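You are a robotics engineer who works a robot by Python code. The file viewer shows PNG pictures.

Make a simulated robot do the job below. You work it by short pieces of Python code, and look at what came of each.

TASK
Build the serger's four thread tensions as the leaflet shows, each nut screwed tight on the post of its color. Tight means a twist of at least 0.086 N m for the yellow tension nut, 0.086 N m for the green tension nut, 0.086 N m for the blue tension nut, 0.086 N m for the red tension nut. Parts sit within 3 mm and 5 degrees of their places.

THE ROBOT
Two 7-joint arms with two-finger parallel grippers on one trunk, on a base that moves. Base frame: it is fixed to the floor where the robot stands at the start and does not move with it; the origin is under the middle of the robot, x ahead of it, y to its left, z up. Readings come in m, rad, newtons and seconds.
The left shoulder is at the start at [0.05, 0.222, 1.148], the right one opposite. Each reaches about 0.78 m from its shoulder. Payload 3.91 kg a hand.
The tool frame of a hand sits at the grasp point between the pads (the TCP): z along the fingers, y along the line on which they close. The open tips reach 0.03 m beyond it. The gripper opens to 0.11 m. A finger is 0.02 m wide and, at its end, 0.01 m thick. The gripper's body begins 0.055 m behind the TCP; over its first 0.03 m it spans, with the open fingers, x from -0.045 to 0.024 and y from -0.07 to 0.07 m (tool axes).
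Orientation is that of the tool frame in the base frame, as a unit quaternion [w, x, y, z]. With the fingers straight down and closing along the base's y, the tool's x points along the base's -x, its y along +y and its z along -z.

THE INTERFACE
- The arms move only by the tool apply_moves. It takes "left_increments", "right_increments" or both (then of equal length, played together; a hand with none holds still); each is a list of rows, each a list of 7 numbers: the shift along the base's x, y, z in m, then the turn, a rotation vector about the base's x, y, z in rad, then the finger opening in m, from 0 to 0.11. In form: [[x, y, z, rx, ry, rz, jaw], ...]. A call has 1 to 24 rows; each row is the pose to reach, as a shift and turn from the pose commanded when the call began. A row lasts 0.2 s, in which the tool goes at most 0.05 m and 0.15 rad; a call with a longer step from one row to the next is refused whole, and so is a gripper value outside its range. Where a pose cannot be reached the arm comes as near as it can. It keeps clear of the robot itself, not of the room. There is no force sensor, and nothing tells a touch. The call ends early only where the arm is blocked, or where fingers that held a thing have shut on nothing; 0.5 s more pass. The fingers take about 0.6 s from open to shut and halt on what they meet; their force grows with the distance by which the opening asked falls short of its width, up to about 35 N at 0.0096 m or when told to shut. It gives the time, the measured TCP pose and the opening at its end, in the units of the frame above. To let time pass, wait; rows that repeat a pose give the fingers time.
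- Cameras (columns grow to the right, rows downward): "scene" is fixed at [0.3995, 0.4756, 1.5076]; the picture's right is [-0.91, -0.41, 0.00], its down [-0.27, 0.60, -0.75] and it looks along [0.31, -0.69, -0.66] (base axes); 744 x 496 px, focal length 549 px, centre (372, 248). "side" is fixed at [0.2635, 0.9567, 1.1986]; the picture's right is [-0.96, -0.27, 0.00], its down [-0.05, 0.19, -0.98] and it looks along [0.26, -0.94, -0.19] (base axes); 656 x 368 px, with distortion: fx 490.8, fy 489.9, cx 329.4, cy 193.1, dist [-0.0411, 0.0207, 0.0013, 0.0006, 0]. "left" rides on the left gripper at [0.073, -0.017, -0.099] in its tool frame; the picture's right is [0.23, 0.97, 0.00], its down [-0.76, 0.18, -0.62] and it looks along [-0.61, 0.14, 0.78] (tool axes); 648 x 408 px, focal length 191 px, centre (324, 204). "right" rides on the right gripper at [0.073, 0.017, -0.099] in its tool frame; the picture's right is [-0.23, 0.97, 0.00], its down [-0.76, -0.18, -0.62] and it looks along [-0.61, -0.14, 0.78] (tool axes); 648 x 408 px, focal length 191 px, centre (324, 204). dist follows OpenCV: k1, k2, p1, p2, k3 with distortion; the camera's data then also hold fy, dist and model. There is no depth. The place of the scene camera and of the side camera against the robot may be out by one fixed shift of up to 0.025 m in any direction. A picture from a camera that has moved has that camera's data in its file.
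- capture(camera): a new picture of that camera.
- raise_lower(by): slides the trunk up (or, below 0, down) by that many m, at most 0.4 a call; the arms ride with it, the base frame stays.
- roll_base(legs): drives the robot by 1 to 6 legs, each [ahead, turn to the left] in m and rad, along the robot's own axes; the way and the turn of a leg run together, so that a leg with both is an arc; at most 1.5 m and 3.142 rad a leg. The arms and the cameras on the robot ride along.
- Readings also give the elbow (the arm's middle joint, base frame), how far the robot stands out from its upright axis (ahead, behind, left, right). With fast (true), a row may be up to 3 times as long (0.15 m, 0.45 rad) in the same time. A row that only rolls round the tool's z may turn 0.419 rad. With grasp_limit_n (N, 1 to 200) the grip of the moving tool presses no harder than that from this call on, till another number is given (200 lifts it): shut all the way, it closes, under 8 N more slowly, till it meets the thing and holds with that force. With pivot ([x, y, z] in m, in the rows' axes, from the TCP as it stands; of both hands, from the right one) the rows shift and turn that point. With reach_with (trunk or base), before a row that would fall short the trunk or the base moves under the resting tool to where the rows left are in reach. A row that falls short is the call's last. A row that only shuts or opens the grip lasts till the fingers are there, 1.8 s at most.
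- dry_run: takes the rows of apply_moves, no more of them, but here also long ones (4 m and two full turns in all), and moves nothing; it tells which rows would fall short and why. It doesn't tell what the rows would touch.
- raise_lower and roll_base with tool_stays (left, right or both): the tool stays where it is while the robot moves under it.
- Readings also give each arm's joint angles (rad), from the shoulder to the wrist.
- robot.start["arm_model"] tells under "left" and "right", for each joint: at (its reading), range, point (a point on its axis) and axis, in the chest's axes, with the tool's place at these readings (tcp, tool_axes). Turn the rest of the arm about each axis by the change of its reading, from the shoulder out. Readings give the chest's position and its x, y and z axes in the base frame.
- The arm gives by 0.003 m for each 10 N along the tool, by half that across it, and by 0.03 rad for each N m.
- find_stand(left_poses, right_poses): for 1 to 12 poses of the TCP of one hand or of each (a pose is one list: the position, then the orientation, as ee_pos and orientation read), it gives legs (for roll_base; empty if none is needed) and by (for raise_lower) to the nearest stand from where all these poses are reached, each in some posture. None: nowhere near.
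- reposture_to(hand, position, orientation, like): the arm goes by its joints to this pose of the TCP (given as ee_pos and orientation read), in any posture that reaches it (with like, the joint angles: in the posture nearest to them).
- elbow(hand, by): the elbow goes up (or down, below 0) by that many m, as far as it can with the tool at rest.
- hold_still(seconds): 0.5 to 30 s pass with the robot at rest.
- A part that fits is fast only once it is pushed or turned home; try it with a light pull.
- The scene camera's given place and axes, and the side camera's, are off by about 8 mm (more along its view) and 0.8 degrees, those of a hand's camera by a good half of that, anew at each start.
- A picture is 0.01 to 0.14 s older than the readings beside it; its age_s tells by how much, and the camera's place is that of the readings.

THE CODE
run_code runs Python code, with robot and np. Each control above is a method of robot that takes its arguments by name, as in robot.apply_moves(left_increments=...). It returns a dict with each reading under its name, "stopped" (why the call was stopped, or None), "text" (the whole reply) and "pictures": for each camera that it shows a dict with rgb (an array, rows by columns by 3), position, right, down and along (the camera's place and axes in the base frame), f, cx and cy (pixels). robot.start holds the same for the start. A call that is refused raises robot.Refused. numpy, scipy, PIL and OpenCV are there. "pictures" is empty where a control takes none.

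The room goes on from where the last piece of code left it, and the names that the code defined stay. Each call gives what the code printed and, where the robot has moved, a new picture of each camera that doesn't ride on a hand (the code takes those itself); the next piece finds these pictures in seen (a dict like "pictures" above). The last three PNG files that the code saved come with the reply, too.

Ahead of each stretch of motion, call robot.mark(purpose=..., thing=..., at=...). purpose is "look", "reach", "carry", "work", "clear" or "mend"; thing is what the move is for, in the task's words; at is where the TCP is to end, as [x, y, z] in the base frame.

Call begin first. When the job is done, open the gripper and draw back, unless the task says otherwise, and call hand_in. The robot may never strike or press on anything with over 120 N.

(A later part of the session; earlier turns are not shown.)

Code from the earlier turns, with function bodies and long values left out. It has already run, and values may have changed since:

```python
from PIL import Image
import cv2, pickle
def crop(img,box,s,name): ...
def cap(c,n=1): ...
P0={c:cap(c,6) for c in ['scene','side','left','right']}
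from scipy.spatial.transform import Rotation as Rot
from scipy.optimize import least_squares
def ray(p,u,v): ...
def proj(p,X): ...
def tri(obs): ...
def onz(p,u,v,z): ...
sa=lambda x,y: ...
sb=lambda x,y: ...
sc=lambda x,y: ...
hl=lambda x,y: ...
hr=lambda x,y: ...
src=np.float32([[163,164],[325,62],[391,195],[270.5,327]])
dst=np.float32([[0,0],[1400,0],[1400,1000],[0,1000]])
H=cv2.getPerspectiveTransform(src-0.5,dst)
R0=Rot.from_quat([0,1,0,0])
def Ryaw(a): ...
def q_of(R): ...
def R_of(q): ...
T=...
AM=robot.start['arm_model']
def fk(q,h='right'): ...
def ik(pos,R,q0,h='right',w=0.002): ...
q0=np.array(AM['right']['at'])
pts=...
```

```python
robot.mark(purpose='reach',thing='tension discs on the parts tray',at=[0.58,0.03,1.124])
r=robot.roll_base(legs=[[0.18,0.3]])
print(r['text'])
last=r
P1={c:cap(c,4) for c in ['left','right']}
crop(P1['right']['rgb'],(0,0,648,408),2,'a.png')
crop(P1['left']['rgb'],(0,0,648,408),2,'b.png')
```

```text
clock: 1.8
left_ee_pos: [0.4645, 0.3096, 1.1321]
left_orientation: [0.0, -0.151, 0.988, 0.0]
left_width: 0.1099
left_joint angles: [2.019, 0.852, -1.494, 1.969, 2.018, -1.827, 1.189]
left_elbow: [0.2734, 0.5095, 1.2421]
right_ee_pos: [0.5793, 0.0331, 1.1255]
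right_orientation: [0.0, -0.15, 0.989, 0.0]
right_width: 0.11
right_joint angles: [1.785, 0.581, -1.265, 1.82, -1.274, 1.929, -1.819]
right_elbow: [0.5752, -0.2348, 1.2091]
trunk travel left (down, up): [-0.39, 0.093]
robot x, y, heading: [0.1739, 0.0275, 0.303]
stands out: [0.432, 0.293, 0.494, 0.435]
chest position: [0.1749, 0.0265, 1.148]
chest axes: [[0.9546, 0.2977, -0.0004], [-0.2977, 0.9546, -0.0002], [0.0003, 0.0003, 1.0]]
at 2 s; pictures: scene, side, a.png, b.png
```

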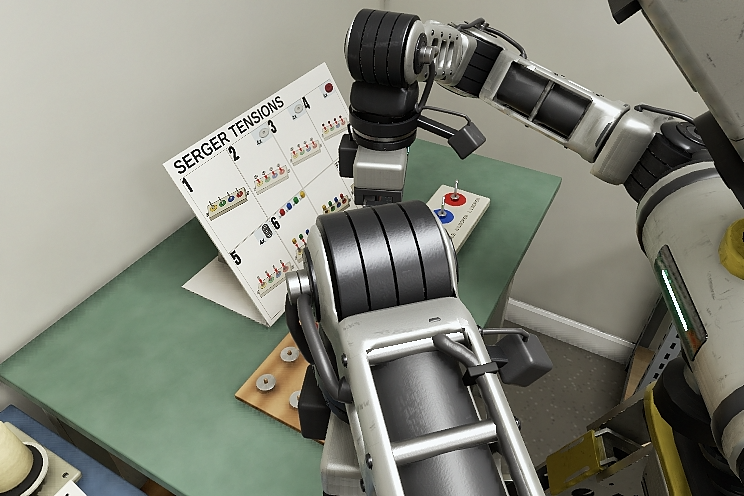

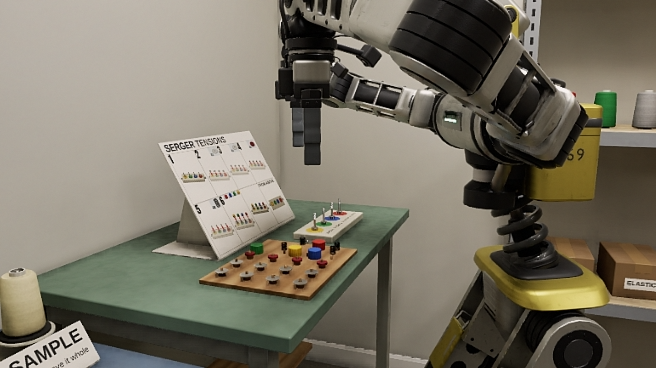

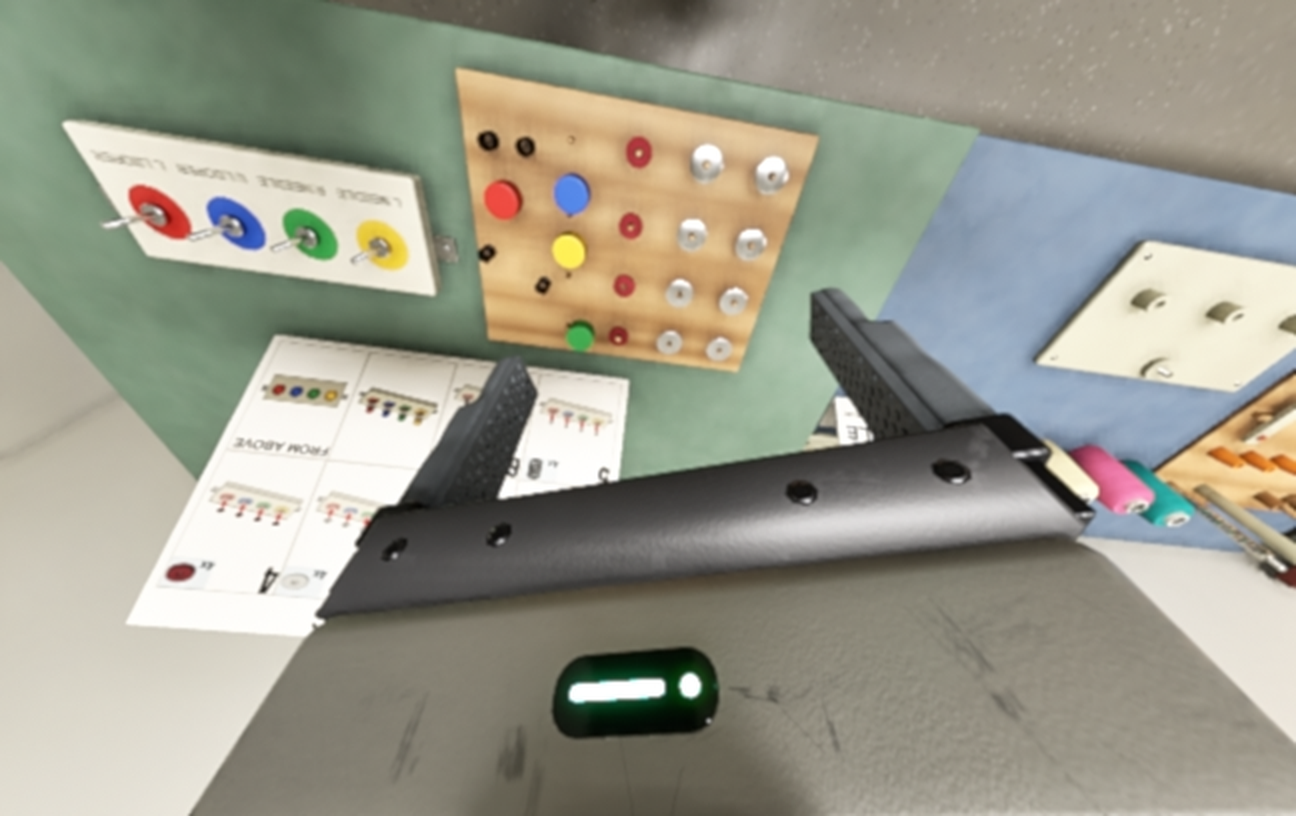

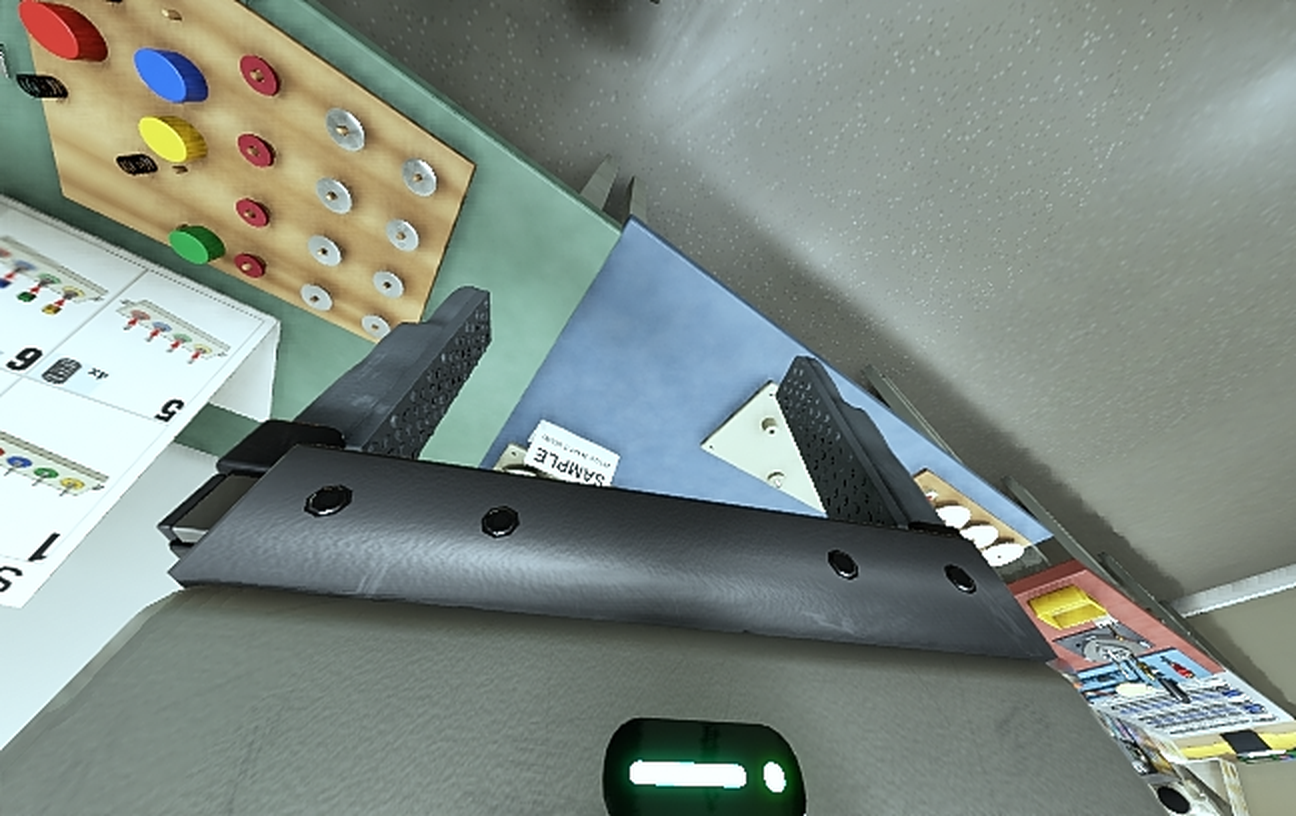

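```python
hl1=lambda x,y:(P1['left'],x/2,y/2)
hr1=lambda x,y:(P1['right'],x/2,y/2)
print(tri([hl(567,363),hr(914,310),hl1(419,177),hr1(771,175)]))
print(tri([hr(914,310),hr1(771,175)]))
print(tri([hl(601,340),hr(950,273),hl1(476,164),hr1(819,136)]))
print(tri([hl(251,363),hr(612,425),hr1(382,245)]))
YAW=-0.09
class S: pass
st=S()
st.p={'right':np.array(last['right_ee_pos']),'left':np.array(last['left_ee_pos'])}
st.R={'right':Ryaw(0.3015),'left':Ryaw(0.3025)}
LOG=[]
def mkrows(h,poses):
    return [list(np.array(p)-st.p[h])+list((R*st.R[h].inv()).as_rotvec())+[float(j)] for p,R,j in poses]
def ease(n): 
    t=np.arange(1,n+1)/n
    return t*t*(3-2*t)
def line(h,p1,R1,j0,j1,n):
    p0=st.p[h];R0_=st.R[h];rv=(R1*R0_.inv()).as_rotvec()
    return [(p0+(np.array(p1)-p0)*s,Rot.from_rotvec(rv*s)*R0_,j0+(j1-j0)*s) for s in ease(n)]
pr=line('right',[0.546,0.129,0.935],Ryaw(YAW),0.11,0.046,10)
pl=line('left',[0.30,0.50,0.93],Ryaw(0.75),0.11,0.11,10)
r=robot.dry_run(left_increments=mkrows('left',pl),right_increments=mkrows('right',pr)); print(r['text'])
```

```text
(array([0.5418, 0.1296, 0.8511]), [array([0. , 0.9]), array([-0.3,  1.1]), array([1.7, 0.4]), array([-0.8, -2.5])])
(array([0.5459, 0.1354, 0.8408]), [array([-0.4,  0.2]), array([ 0.4, -0.2])])
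(array([0.5129, 0.1646, 0.8374]), [array([0.4, 1.9]), array([-0.5, -0.3]), array([0.9, 0.9]), array([-0.9, -3. ])])
(array([ 0.6224, -0.2189,  0.8512]), [array([4.3, 0.4]), array([0.1, 1.1]), array([-4.2, -2.4])])
every row is in reach
at 2 s; pictures: scene, side
```

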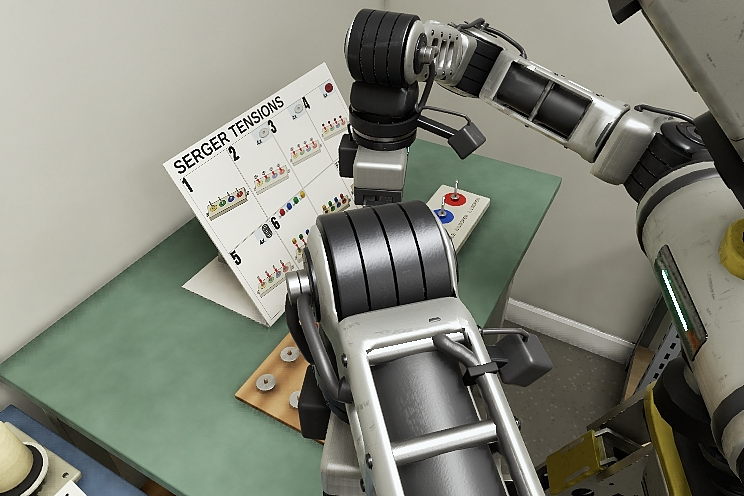

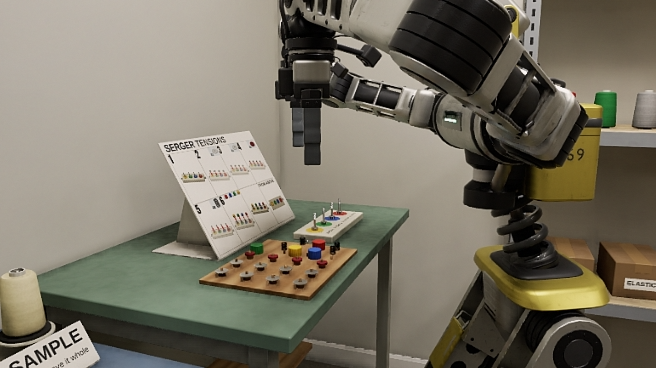

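```python
st.j=0.11
def go(poses,left=None,**kw):
    global last
    a={'right_increments':mkrows('right',poses)}
    if left is not None: a['left_increments']=mkrows('left',left)
    r=robot.apply_moves(**a,**kw)
    st.p['right']=np.array(poses[-1][0],float); st.R['right']=poses[-1][1]; st.j=poses[-1][2]
    if left is not None: st.p['left']=np.array(left[-1][0]); st.R['left']=left[-1][1]
    last=r
    e=np.array(r['right_ee_pos'])-st.p['right']; er=(R_of(r['right_orientation'])*st.R['right'].inv()).as_rotvec()
    LOG.append((st.p['right'].copy(),st.R['right'],{k:v for k,v in r.items() if k!='pictures'}))
    print('t',r['clock'],'cmd',st.p['right'],'err mm',np.round(e*1000,1),'rot',np.round(er,3),'w',r['right_width'],'q',r['right_joint angles'],'chest z',r['chest position'][2],'STOPPED '+str(r['stopped'])+r['text'] if r['stopped'] else '')
    return r
VIEWS=[]
def snap(tag,n=4):
    p=cap('right',n); p['tag']=tag; p['cp']=st.p['right'].copy(); p['cR']=st.R['right']
    p['ee']=np.array(last['right_ee_pos']); p['eR']=R_of(last['right_orientation']); p['w']=last['right_width']; p['q']=np.array(last['right_joint angles'])
    VIEWS.append(p); return p
v=snap('rolled')
robot.mark(purpose='reach',thing='first tension disc',at=[0.546,0.129,0.935])
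r=go(pr,pl)
print(r['pictures'].keys())
v=snap('hover d0',8)
crop(v['rgb'],(0,0,648,408),2,'a.png')
crop(v['rgb'],(250,70,410,220),7,'b.png')
```

```text
t 4.2 cmd [0.546 0.129 0.935] err mm [1.4 0.2 0.1] rot [-0.006  0.002  0.002] w 0.0475 q [1.609, 0.318, -1.684, 1.799, -1.557, 1.47, -1.271] chest z 1.1475 
dict_keys([])
at 4 s; pictures: scene, side, a.png, b.png
```

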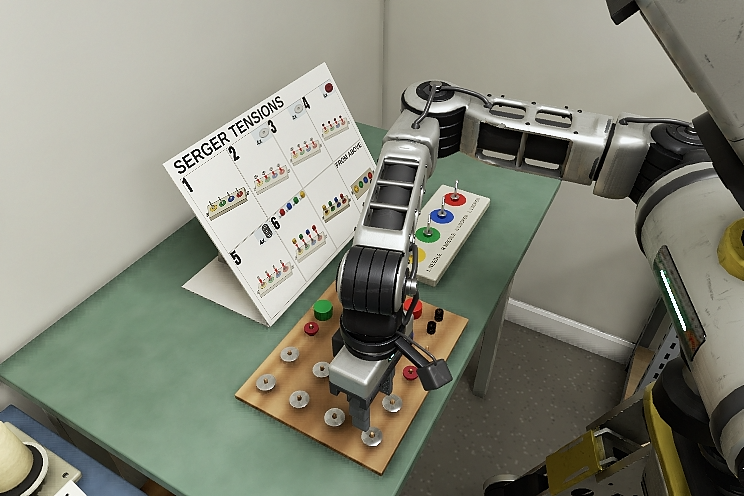

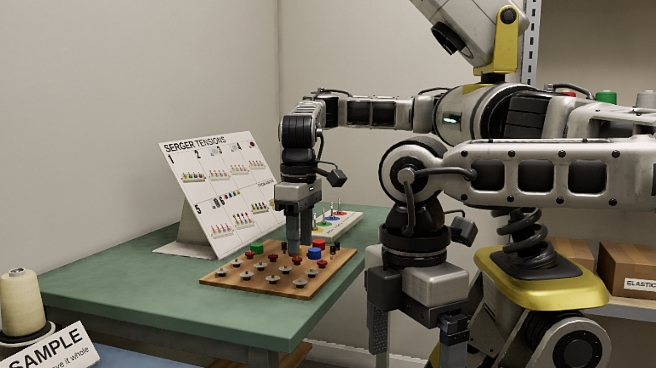

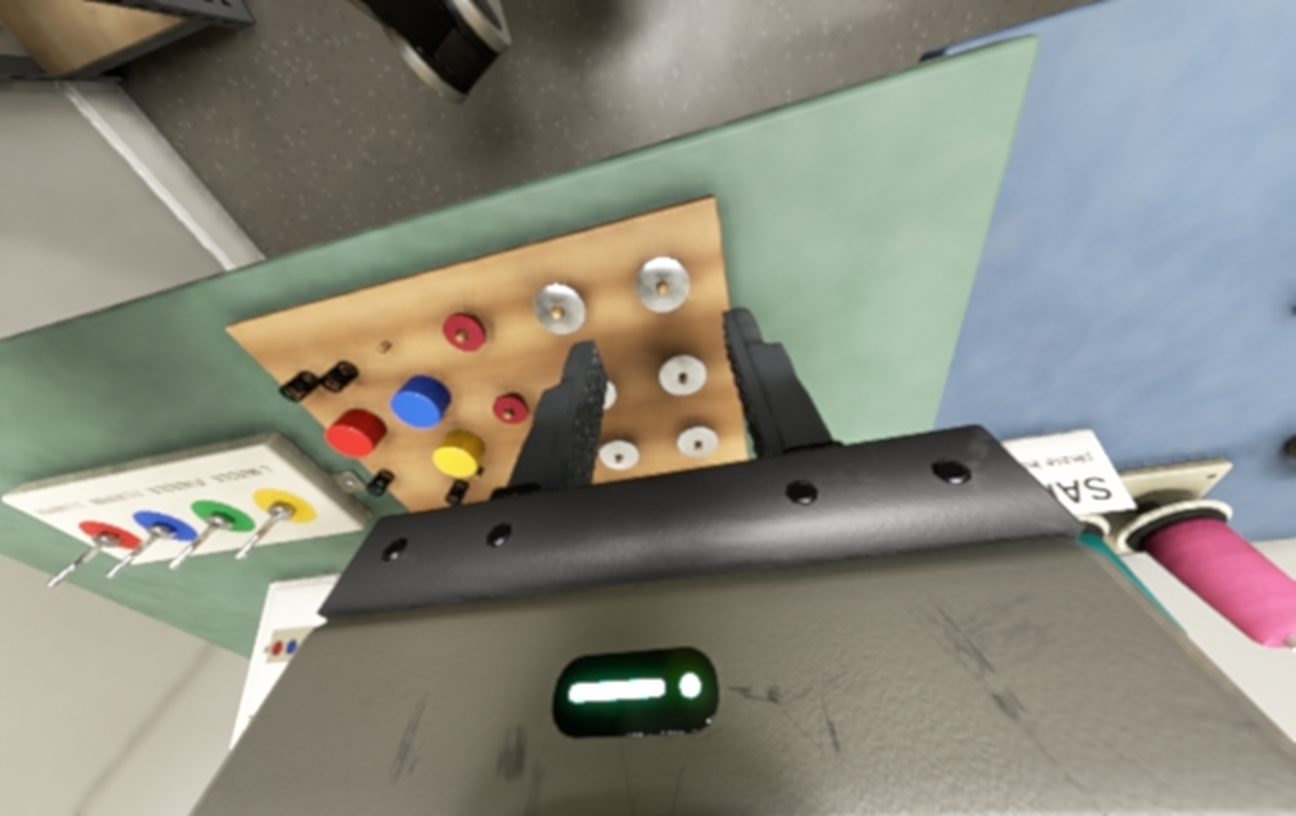

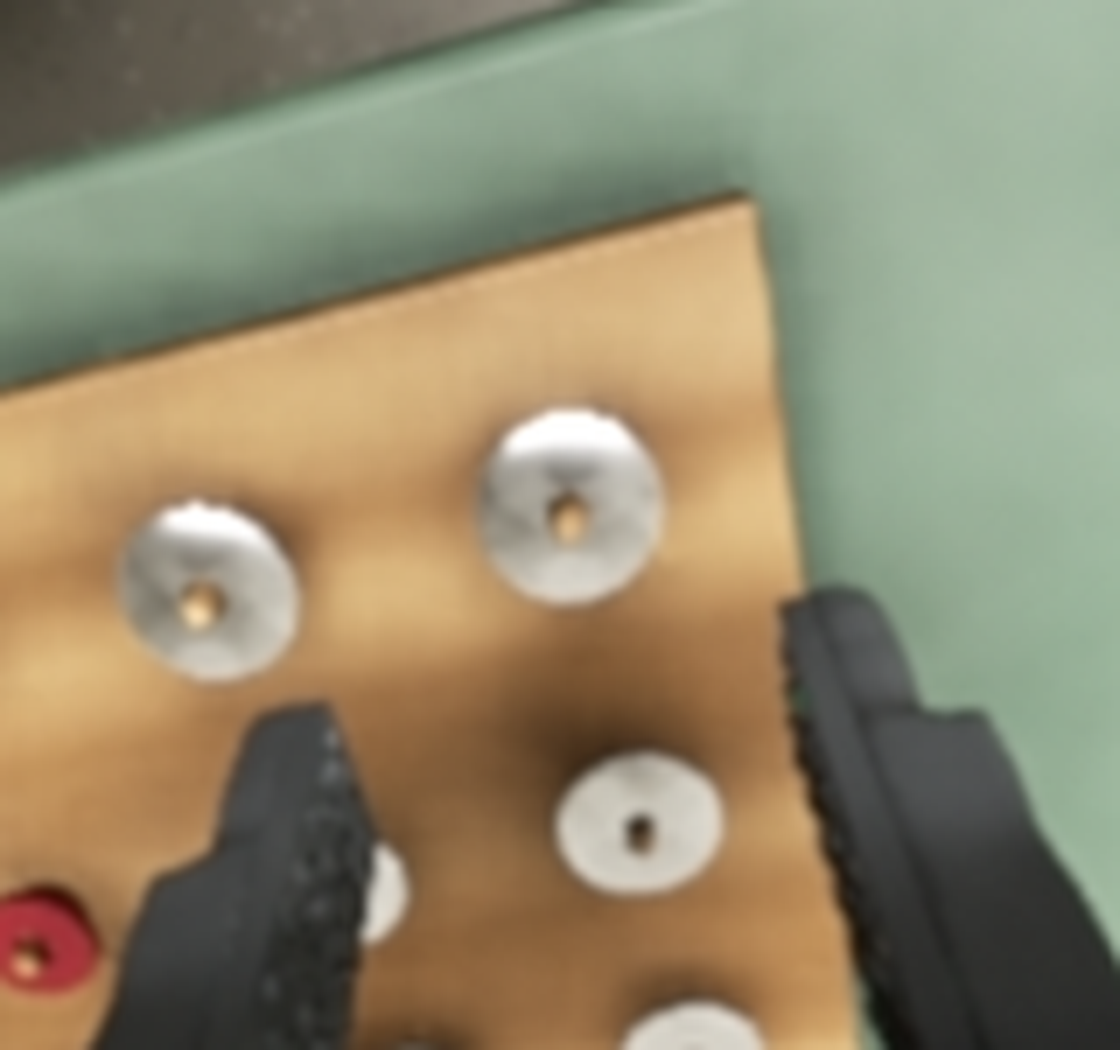

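```python
from scipy.ndimage import map_coordinates, gaussian_filter1d
from PIL import ImageDraw
TH=np.linspace(0,2*np.pi,120,endpoint=False); CS=np.c_[np.cos(TH),np.sin(TH),0*TH]
def rim(p,x,y,z,r): return proj(p,np.array([x,y,z])+r*CS)
def samp(img,uv):
    return np.stack([map_coordinates(img[...,c].astype(float),[uv[...,1]-0.5,uv[...,0]-0.5],order=1,mode='nearest') for c in range(3)],-1)
def hullpts(p,x,y,z0,z1,r,n=48):
    pts=np.vstack([rim(p,x,y,z0,r),rim(p,x,y,z1,r)])
    h=pts[cv2.convexHull(pts.astype(np.float32),returnPoints=False)[:,0]]
    h=np.vstack([h,h[:1]]); s=np.r_[0,np.cumsum(np.linalg.norm(np.diff(h,axis=0),axis=1))]
    t=np.linspace(0,s[-1],n,endpoint=False)
    f=lambda t:np.c_[np.interp(t%s[-1],s,h[:,0]),np.interp(t%s[-1],s,h[:,1])]
    q=f(t); tg=f(t+s[-1]/100)-f(t-s[-1]/100); nr=np.c_[tg[:,1],-tg[:,0]]; nr/=np.linalg.norm(nr,axis=1)[:,None]
    nr*=np.sign(np.sum(nr*(q-q.mean(0)),1))[:,None]
    return q,nr
def chroma(c):
    return c/(c.sum(-1,keepdims=True)+30)*400
def edges(img,q,nr,k,feat=None):
    s=np.arange(-k-1,k+1.01,0.2); uv=q[:,None]+s[None,:,None]*nr[:,None]
    c=samp(img,uv)
    if feat is None: g=np.linalg.norm(gaussian_filter1d(c,3,axis=1,order=1),axis=-1)
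    else:
        fc=feat(c)
        g=np.linalg.norm(gaussian_filter1d(fc,3,axis=1,order=1),axis=-1) if fc.ndim==3 else np.maximum(-gaussian_filter1d(fc,3,axis=1,order=1),0)
    g=g[:,4:-4]; s=s[4:-4]; i=g.argmax(1); ok=(i>0)&(i<len(s)-1); i=np.clip(i,1,len(s)-2); a=np.arange(len(q))
    den=g[a,i-1]-2*g[a,i]+g[a,i+1]; d=s[i]+0.2*0.5*(g[a,i-1]-g[a,i+1])/np.where(abs(den)<1e-9,-1,den)*ok
    w=g[a,i]*ok
    H,W=img.shape[:2]; w*=(q[:,0]>2)&(q[:,0]<W-2)&(q[:,1]>2)&(q[:,1]<H-2)
    return q+d[:,None]*nr,w
def fitcyl(p,x,y,z0,z1,r,feat=None,ks=(3,2,1.5),mask=None,fixr=False,n=48):
    X=np.array([x,y,r])
    for k in ks:
        q,nr=hullpts(p,X[0],X[1],z0,z1,X[2],n); e,w=edges(p['rgb'],q,nr,k,feat)
        if mask is not None: w=w*mask(q,nr)
        w=np.clip(w/np.median(w[w>0]),0,1)
        def f(X):
            pts=np.vstack([rim(p,X[0],X[1],z0,X[2]),rim(p,X[0],X[1],z1,X[2])])
            return np.r_[w*((e*nr).sum(1)-(nr@pts.T).max(1)),(X[2]-r)*(1e6 if fixr else 100)]
        s=least_squares(f,X,loss='soft_l1',f_scale=0.25,x_scale=1e-3); X=s.x
    return dict(X=np.array([X[0],X[1],(z0+z1)/2]),r=X[2],uv=proj(p,[X[0],X[1],(z0+z1)/2]),rms=np.sqrt(np.mean(s.fun[:-1][w>0]**2)),e=e[w>0.3],q=hullpts(p,X[0],X[1],z0,z1,X[2])[0])
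def show(p,box,s,name,curves=(),dots=()):
    im=Image.fromarray(p['rgb']).crop(box); im=im.resize((int(im.width*s),int(im.height*s)),Image.BICUBIC); d=ImageDraw.Draw(im)
    for c in curves:
        c=(np.array(c)-box[:2])*s; d.line([tuple(a) for a in np.vstack([c,c[:1]])],fill=(0,255,255),width=1)
    for c in dots:
        for a in (np.atleast_2d(c)-box[:2])*s: d.ellipse([a[0]-1.5,a[1]-1.5,a[0]+1.5,a[1]+1.5],fill=(255,0,255))
    im.save(name)
FE={'d':lambda c:(c[...,2]-c[...,0])/(c.sum(-1)+30)*400,'f':lambda c:(c[...,0]+c[...,2]-2*c[...,1]),
    'y':lambda c:(c[...,1]-c[...,2]),'g':lambda c:(c[...,1]-c[...,0]*1.5),'b':lambda c:(c[...,2]-c[...,0]*1.5),'r':lambda c:(c[...,0]-c[...,1]*1.5)}
V={'scene':P0['scene'],'side':P0['side'],'L0':P0['left'],'R0':P0['right'],'L1':P1['left'],'R1':VIEWS[0],'R2':VIEWS[1]}
a5=lambda x,y:(225+x/5,260+y/5); b8=lambda x,y:(370+x/8,165+y/8); c7=lambda x,y:(190+x/7,185+y/7); h2=lambda x,y:(x/2,y/2)
G={'scene':dict(d0=a5(735,884),d1=a5(548,789),d2=a5(371,698),d3=a5(205,612),d4=a5(836,718),d5=a5(656,631),d6=a5(485,549),d7=a5(322,472),f0=a5(929,564),f1=a5(755,486),f2=a5(589,412),f3=a5(432,342),y=b8(342,718),g=b8(463,558),b=b8(576,410),r=b8(680,274)),
'L0':dict(d0=h2(567,363),d1=h2(558,399),d2=h2(551,432),d3=h2(547,459),d4=h2(517,349),d5=h2(511,389),d6=h2(508,422),d7=h2(504,451),f2=h2(462,412),f3=h2(461,443),y=h2(251,363),g=h2(184,347),b=h2(113,331),r=h2(38,314)),
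'R0':dict(d0=h2(914,310),d7=h2(834,436),f1=h2(798,370),f2=h2(794,407),f3=h2(791,440),y=h2(612,425),g=h2(565,431)),
'L1':dict(d0=h2(419,177),d1=h2(402,234),d2=h2(388,284),d4=h2(345,130),d5=h2(334,195),d6=h2(324,250),d7=h2(316,298),f0=h2(260,75),f1=h2(256,150),f2=h2(253,212),f3=h2(250,265)),
'R1':dict(d0=h2(771,175),d1=h2(751,243),d2=h2(733,300),d3=h2(719,348),d4=h2(707,163),d5=h2(692,234),d6=h2(679,292),d7=h2(669,342),f0=h2(639,152),f1=h2(630,225),f2=h2(624,285),f3=h2(618,335),y=h2(382,245),g=h2(311,235),b=h2(237,224),r=h2(161,213)),
'R2':dict(d0=h2(663,285),d1=h2(683,375),d2=h2(698,441),d4=h2(560,309),d6=h2(619,455),f0=h2(465,332),f1=h2(511,408),y=h2(285,506),g=h2(225,516),b=h2(167,526),r=h2(112,535))}
SH={'d':(0.849,0.851,0.014),'f':(0.849,0.853,0.011),'c':(0.851,0.851,0.0235)}
OBS=[]
for vn,g in G.items():
    cv=[];dt=[]
    for k,uv in g.items():
        z0,z1,rr=SH[k[0] if len(k)>1 else 'c']; X=onz(V[vn],*uv,(z0+z1)/2)
        f=fitcyl(V[vn],X[0],X[1],z0,z1,rr,FE[k[0]],ks=(2,1.5,1.5)); OBS.append((vn,k,f['uv'],0.2)); cv.append(f['q']); dt.append(f['e'])
        print(vn,k,f['X'],round(f['r']*1000,2),round(f['rms'],2))
    if vn=='R2': show(V[vn],(20,90,390,300),4,'a.png',cv,dt)
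    if vn=='R1': show(V[vn],(40,30,420,200),4,'b.png',cv,dt)
    if vn=='scene': show(V[vn],(230,170,500,470),4,'c.png',cv,dt)
```

```text
scene d0 [0.5568 0.129  0.85  ] 13.75 0.26
scene d1 [0.6144 0.1244 0.85  ] 13.81 0.24
scene d2 [0.6716 0.1196 0.85  ] 13.75 0.18
scene d3 [0.7291 0.1148 0.85  ] 13.76 0.2
scene d4 [0.5518 0.072  0.85  ] 13.59 0.26
scene d5 [0.6095 0.0672 0.85  ] 13.6 0.24
scene d6 [0.6667 0.0623 0.85  ] 13.73 0.2
scene d7 [0.7242 0.0577 0.85  ] 13.58 0.16
scene f0 [0.547  0.0144 0.851 ] 10.85 0.19
scene f1 [0.6045 0.0095 0.851 ] 10.7 0.22
scene f2 [0.6617 0.0048 0.851 ] 10.74 0.19
scene f3 [0.7192 0.0002 0.851 ] 10.93 0.14
scene y [ 0.6374 -0.2262  0.851 ] 23.08 0.08
scene g [ 0.6321 -0.2907  0.851 ] 23.16 0.13
scene b [ 0.6265 -0.3552  0.851 ] 23.04 0.16
scene r [ 0.6206 -0.4195  0.851 ] 22.81 0.36
L0 d0 [0.5408 0.1281 0.85  ] 13.93 0.14
L0 d1 [0.5973 0.1234 0.85  ] 14.01 0.12
L0 d2 [0.6541 0.1188 0.85  ] 13.95 0.15
L0 d3 [0.7102 0.1147 0.85  ] 13.17 0.14
L0 d4 [0.5366 0.0712 0.85  ] 13.91 0.18
L0 d5 [0.5933 0.0666 0.85  ] 13.8 0.18
L0 d6 [0.6502 0.0618 0.85  ] 13.84 0.23
L0 d7 [0.7061 0.0573 0.85  ] 13.46 0.17
L0 f2 [0.6459 0.0049 0.851 ] 10.45 0.08
L0 f3 [0.7025 0.0004 0.851 ] 10.51 0.15
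L0 y [ 0.6238 -0.2283  0.851 ] 22.99 0.12
L0 g [ 0.6192 -0.2939  0.851 ] 23.17 0.12
L0 b [ 0.6142 -0.3595  0.851 ] 23.21 0.15
L0 r [ 0.6096 -0.4254  0.851 ] 23.28 0.15
R0 d0 [0.5407 0.131  0.85  ] 13.91 0.22
R0 d7 [0.7052 0.0621 0.85  ] 13.62 0.45
R0 f1 [0.5888 0.0145 0.851 ] 9.93 0.1
R0 f2 [0.6447 0.0102 0.851 ] 9.61 0.08
R0 f3 [0.7004 0.0059 0.851 ] 9.69 0.22
R0 y [ 0.6207 -0.2173  0.851 ] 21.39 0.13
R0 g [ 0.6155 -0.2802  0.851 ] 21.17 0.1
L1 d0 [0.5436 0.1271 0.85  ] 14.05 0.15
L1 d1 [0.6007 0.1223 0.85  ] 14.16 0.11
L1 d2 [0.6578 0.1175 0.85  ] 13.99 0.12
L1 d4 [0.539  0.0694 0.85  ] 14.06 0.15
L1 d5 [0.5965 0.0648 0.85  ] 14.03 0.17
L1 d6 [0.6535 0.0601 0.85  ] 14.06 0.12
L1 d7 [0.7106 0.0551 0.85  ] 14.03 0.13
L1 f0 [0.5345 0.0115 0.851 ] 10.78 0.19
L1 f1 [0.5921 0.0066 0.851 ] 10.66 0.2
L1 f2 [0.6494 0.002  0.851 ] 10.56 0.17
L1 f3 [ 0.7066 -0.0025  0.851 ] 10.73 0.13
R1 d0 [0.546  0.1325 0.85  ] 13.91 0.37
R1 d1 [0.6016 0.1286 0.85  ] 14.46 0.25
R1 d2 [0.6571 0.1241 0.85  ] 14.45 0.13
R1 d3 [0.7131 0.12   0.85  ] 14.38 0.17
R1 d4 [0.5415 0.0771 0.85  ] 13.67 0.38
R1 d5 [0.5975 0.0729 0.85  ] 14.13 0.3
R1 d6 [0.6527 0.0684 0.85  ] 14.28 0.21
R1 d7 [0.7086 0.0642 0.85  ] 14.36 0.18
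R1 f0 [0.5376 0.0208 0.851 ] 10.13 0.05
R1 f1 [0.5937 0.0166 0.851 ] 9.91 0.08
R1 f2 [0.649  0.0126 0.851 ] 9.89 0.06
R1 f3 [0.7057 0.0083 0.851 ] 10.22 0.06
R1 y [ 0.6271 -0.2124  0.851 ] 21.57 0.11
R1 g [ 0.6223 -0.2747  0.851 ] 21.6 0.1
R1 b [ 0.6176 -0.3366  0.851 ] 21.56 0.14
R1 r [ 0.6128 -0.3984  0.851 ] 21.44 0.13
R2 d0 [0.5449 0.1361 0.85  ] 13.56 0.27
R2 d1 [0.5992 0.1315 0.85  ] 14.1 0.09
R2 d2 [0.6529 0.1274 0.85  ] 13.71 0.09
R2 d4 [0.5406 0.0824 0.85  ] 13.42 0.23
R2 d6 [0.6487 0.0735 0.85  ] 14.03 0.16
R2 f0 [0.5363 0.0283 0.851 ] 9.72 0.25
R2 f1 [0.5904 0.024  0.851 ] 9.61 0.19
R2 y [ 0.621  -0.1942  0.851 ] 20.63 0.1
R2 g [ 0.6161 -0.2533  0.851 ] 20.54 0.15
R2 b [ 0.6111 -0.3121  0.851 ] 20.38 0.16
R2 r [ 0.6056 -0.3704  0.851 ] 19.86 0.26
at 4 s; pictures: c.png, b.png, a.png
```

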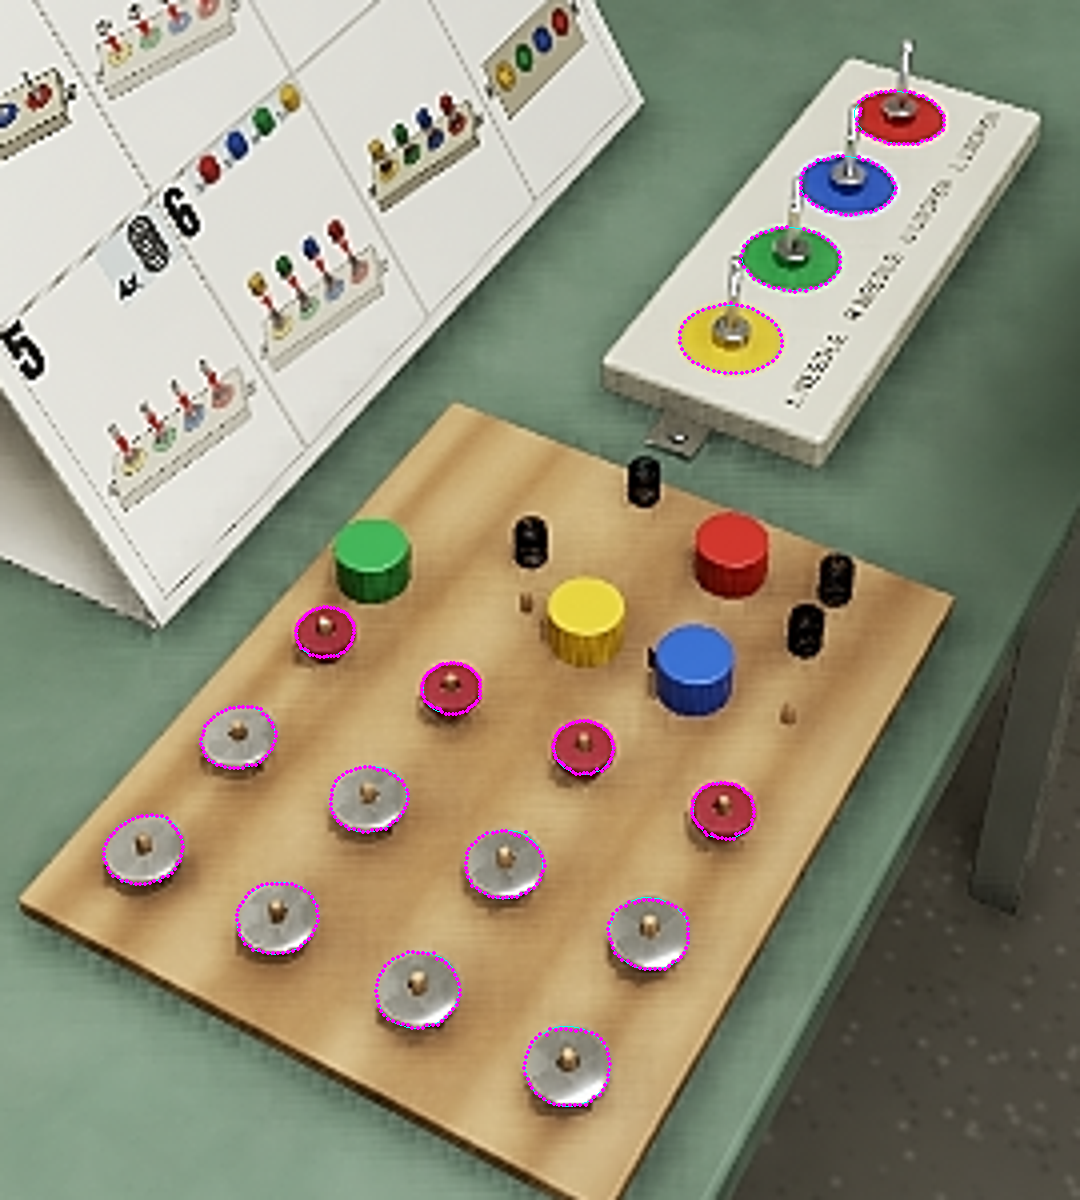

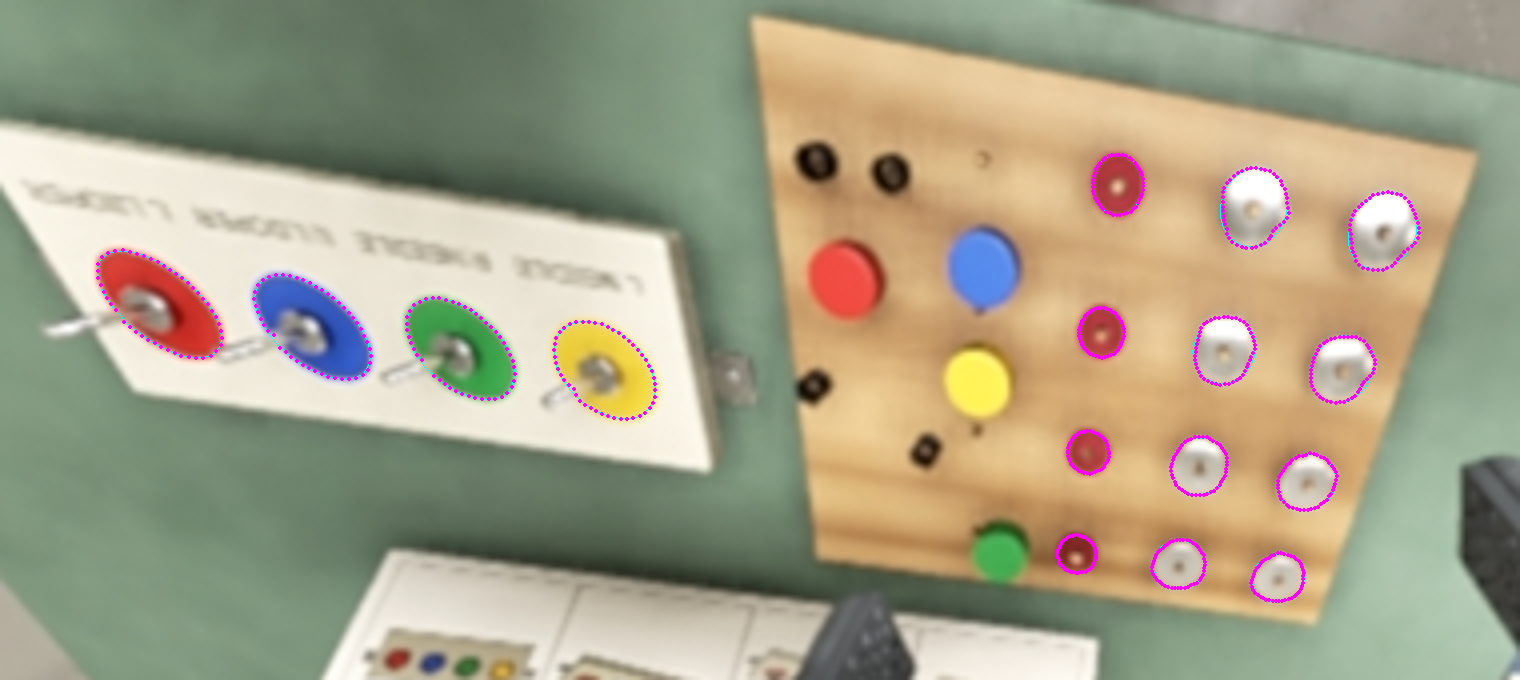

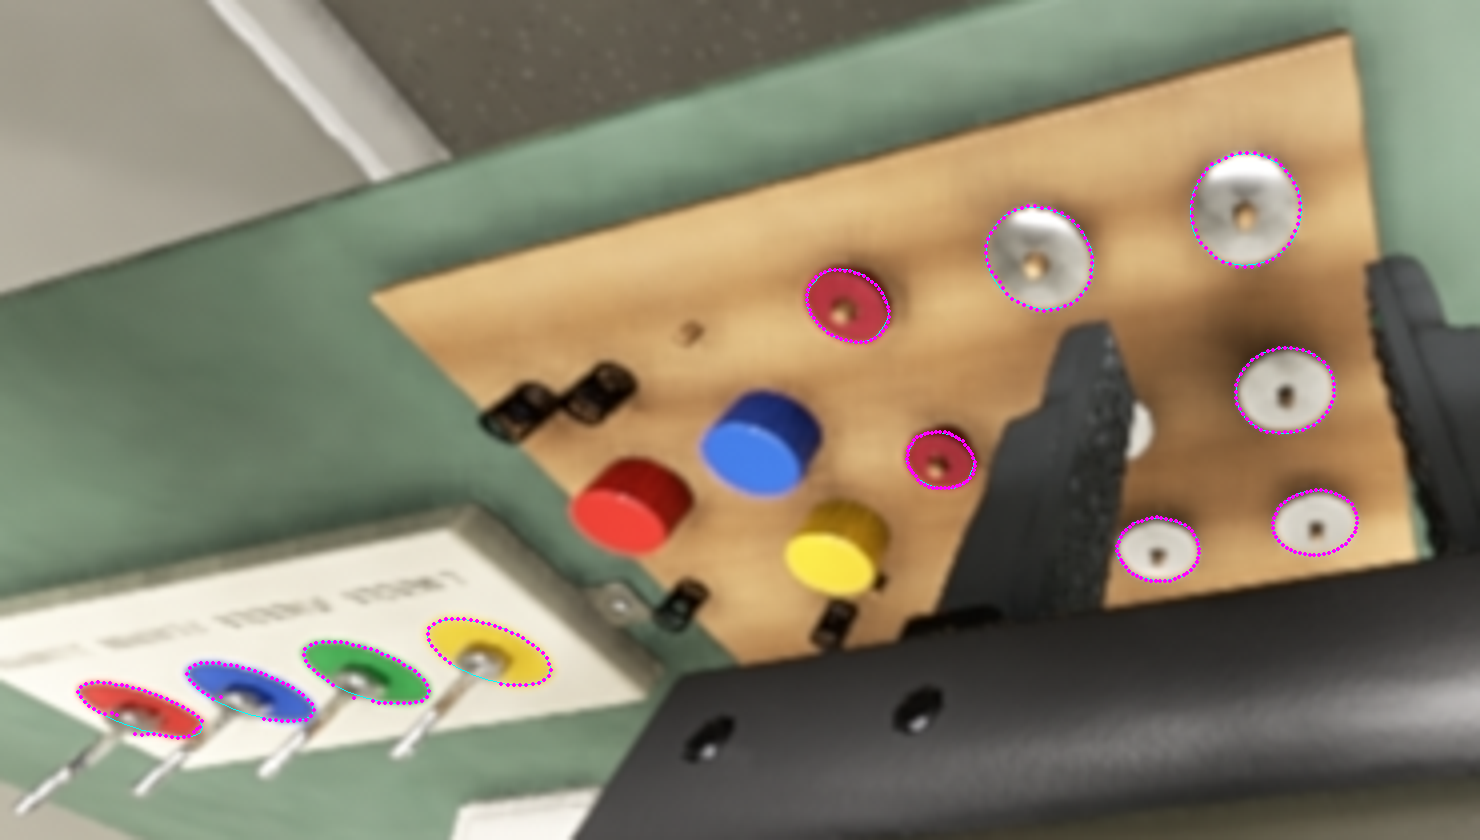

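```python
def Rc(p): 
    return Rot.from_matrix(np.c_[p['right'],p['down'],p['along']])
def withpose(p,pos,R):
    q=dict(p); M=R.as_matrix(); q['position']=np.array(pos); q['right'],q['down'],q['along']=M[:,0],M[:,1],M[:,2]; return q
for n in ['R1','R2']:
    p=V[n]; print(p['eR'].inv().apply(p['position']-p['ee']),(p['eR'].inv()*Rc(p)).as_matrix().T)
V['R0']['ee']=np.array(robot.start['right_ee_pos']);V['R0']['eR']=R_of(robot.start['right_orientation'])
V['L0']['ee']=np.array(robot.start['left_ee_pos']);V['L0']['eR']=R_of(robot.start['left_orientation'])
V['L1']['ee']=np.array([0.4645,0.3096,1.1321]);V['L1']['eR']=R_of([0,-0.151,0.988,0])
for n in ['R0','L0','L1']:
    p=V[n]; print(p['eR'].inv().apply(p['position']-p['ee']),(p['eR'].inv()*Rc(p)).as_matrix().T)
S2={c:cap(c,6) for c in ['scene','side']}
ims=[Image.fromarray(V['R1']['rgb']).crop((225,165,285,225)).resize((600,600),Image.BICUBIC),Image.fromarray(V['R1']['rgb']).crop((395,135,455,195)).resize((600,600),Image.BICUBIC),
Image.fromarray(V['R2']['rgb']).crop((260,160,320,220)).resize((600,600),Image.BICUBIC),Image.fromarray(V['R2']['rgb']).crop((345,145,405,205)).resize((600,600),Image.BICUBIC)]
def tile(ims,nc,name):
    w=max(i.width for i in ims);h=max(i.height for i in ims); o=Image.new('RGB',(w*nc,h*((len(ims)+nc-1)//nc)))
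    for k,i in enumerate(ims): o.paste(i,(w*(k%nc),h*(k//nc)))
    o.save(name)
tile([i.point(lambda v:255*(v/255)**0.6) for i in ims],2,'a.png')
crop(S2['scene']['rgb'],(325,370,415,460),11,'b.png')
crop(S2['side']['rgb'],(255,195,345,295),11,'c.png')
```

```text
[ 0.0722  0.0149 -0.097 ] [[-0.2269  0.9739  0.0001]
 [-0.7618 -0.1774 -0.6231]
 [-0.6068 -0.1415  0.7822]]
[ 0.073   0.0161 -0.0992] [[-0.2282  0.9736 -0.0002]
 [-0.7611 -0.1785 -0.6236]
 [-0.6072 -0.1421  0.7818]]
[ 0.0725  0.0163 -0.0975] [[-0.2278  0.9737  0.0001]
 [-0.7603 -0.1779 -0.6247]
 [-0.6083 -0.1424  0.7809]]
[ 0.0727 -0.0175 -0.0989] [[ 0.2295  0.9733  0.0003]
 [-0.7607  0.1795 -0.6238]
 [-0.6073  0.1429  0.7815]]
[ 0.0727 -0.0174 -0.0993] [[ 0.2269  0.9739  0.0001]
 [-0.7617  0.1775 -0.6232]
 [-0.6069  0.1414  0.7821]]
at 4 s; pictures: a.png, b.png, c.png
```

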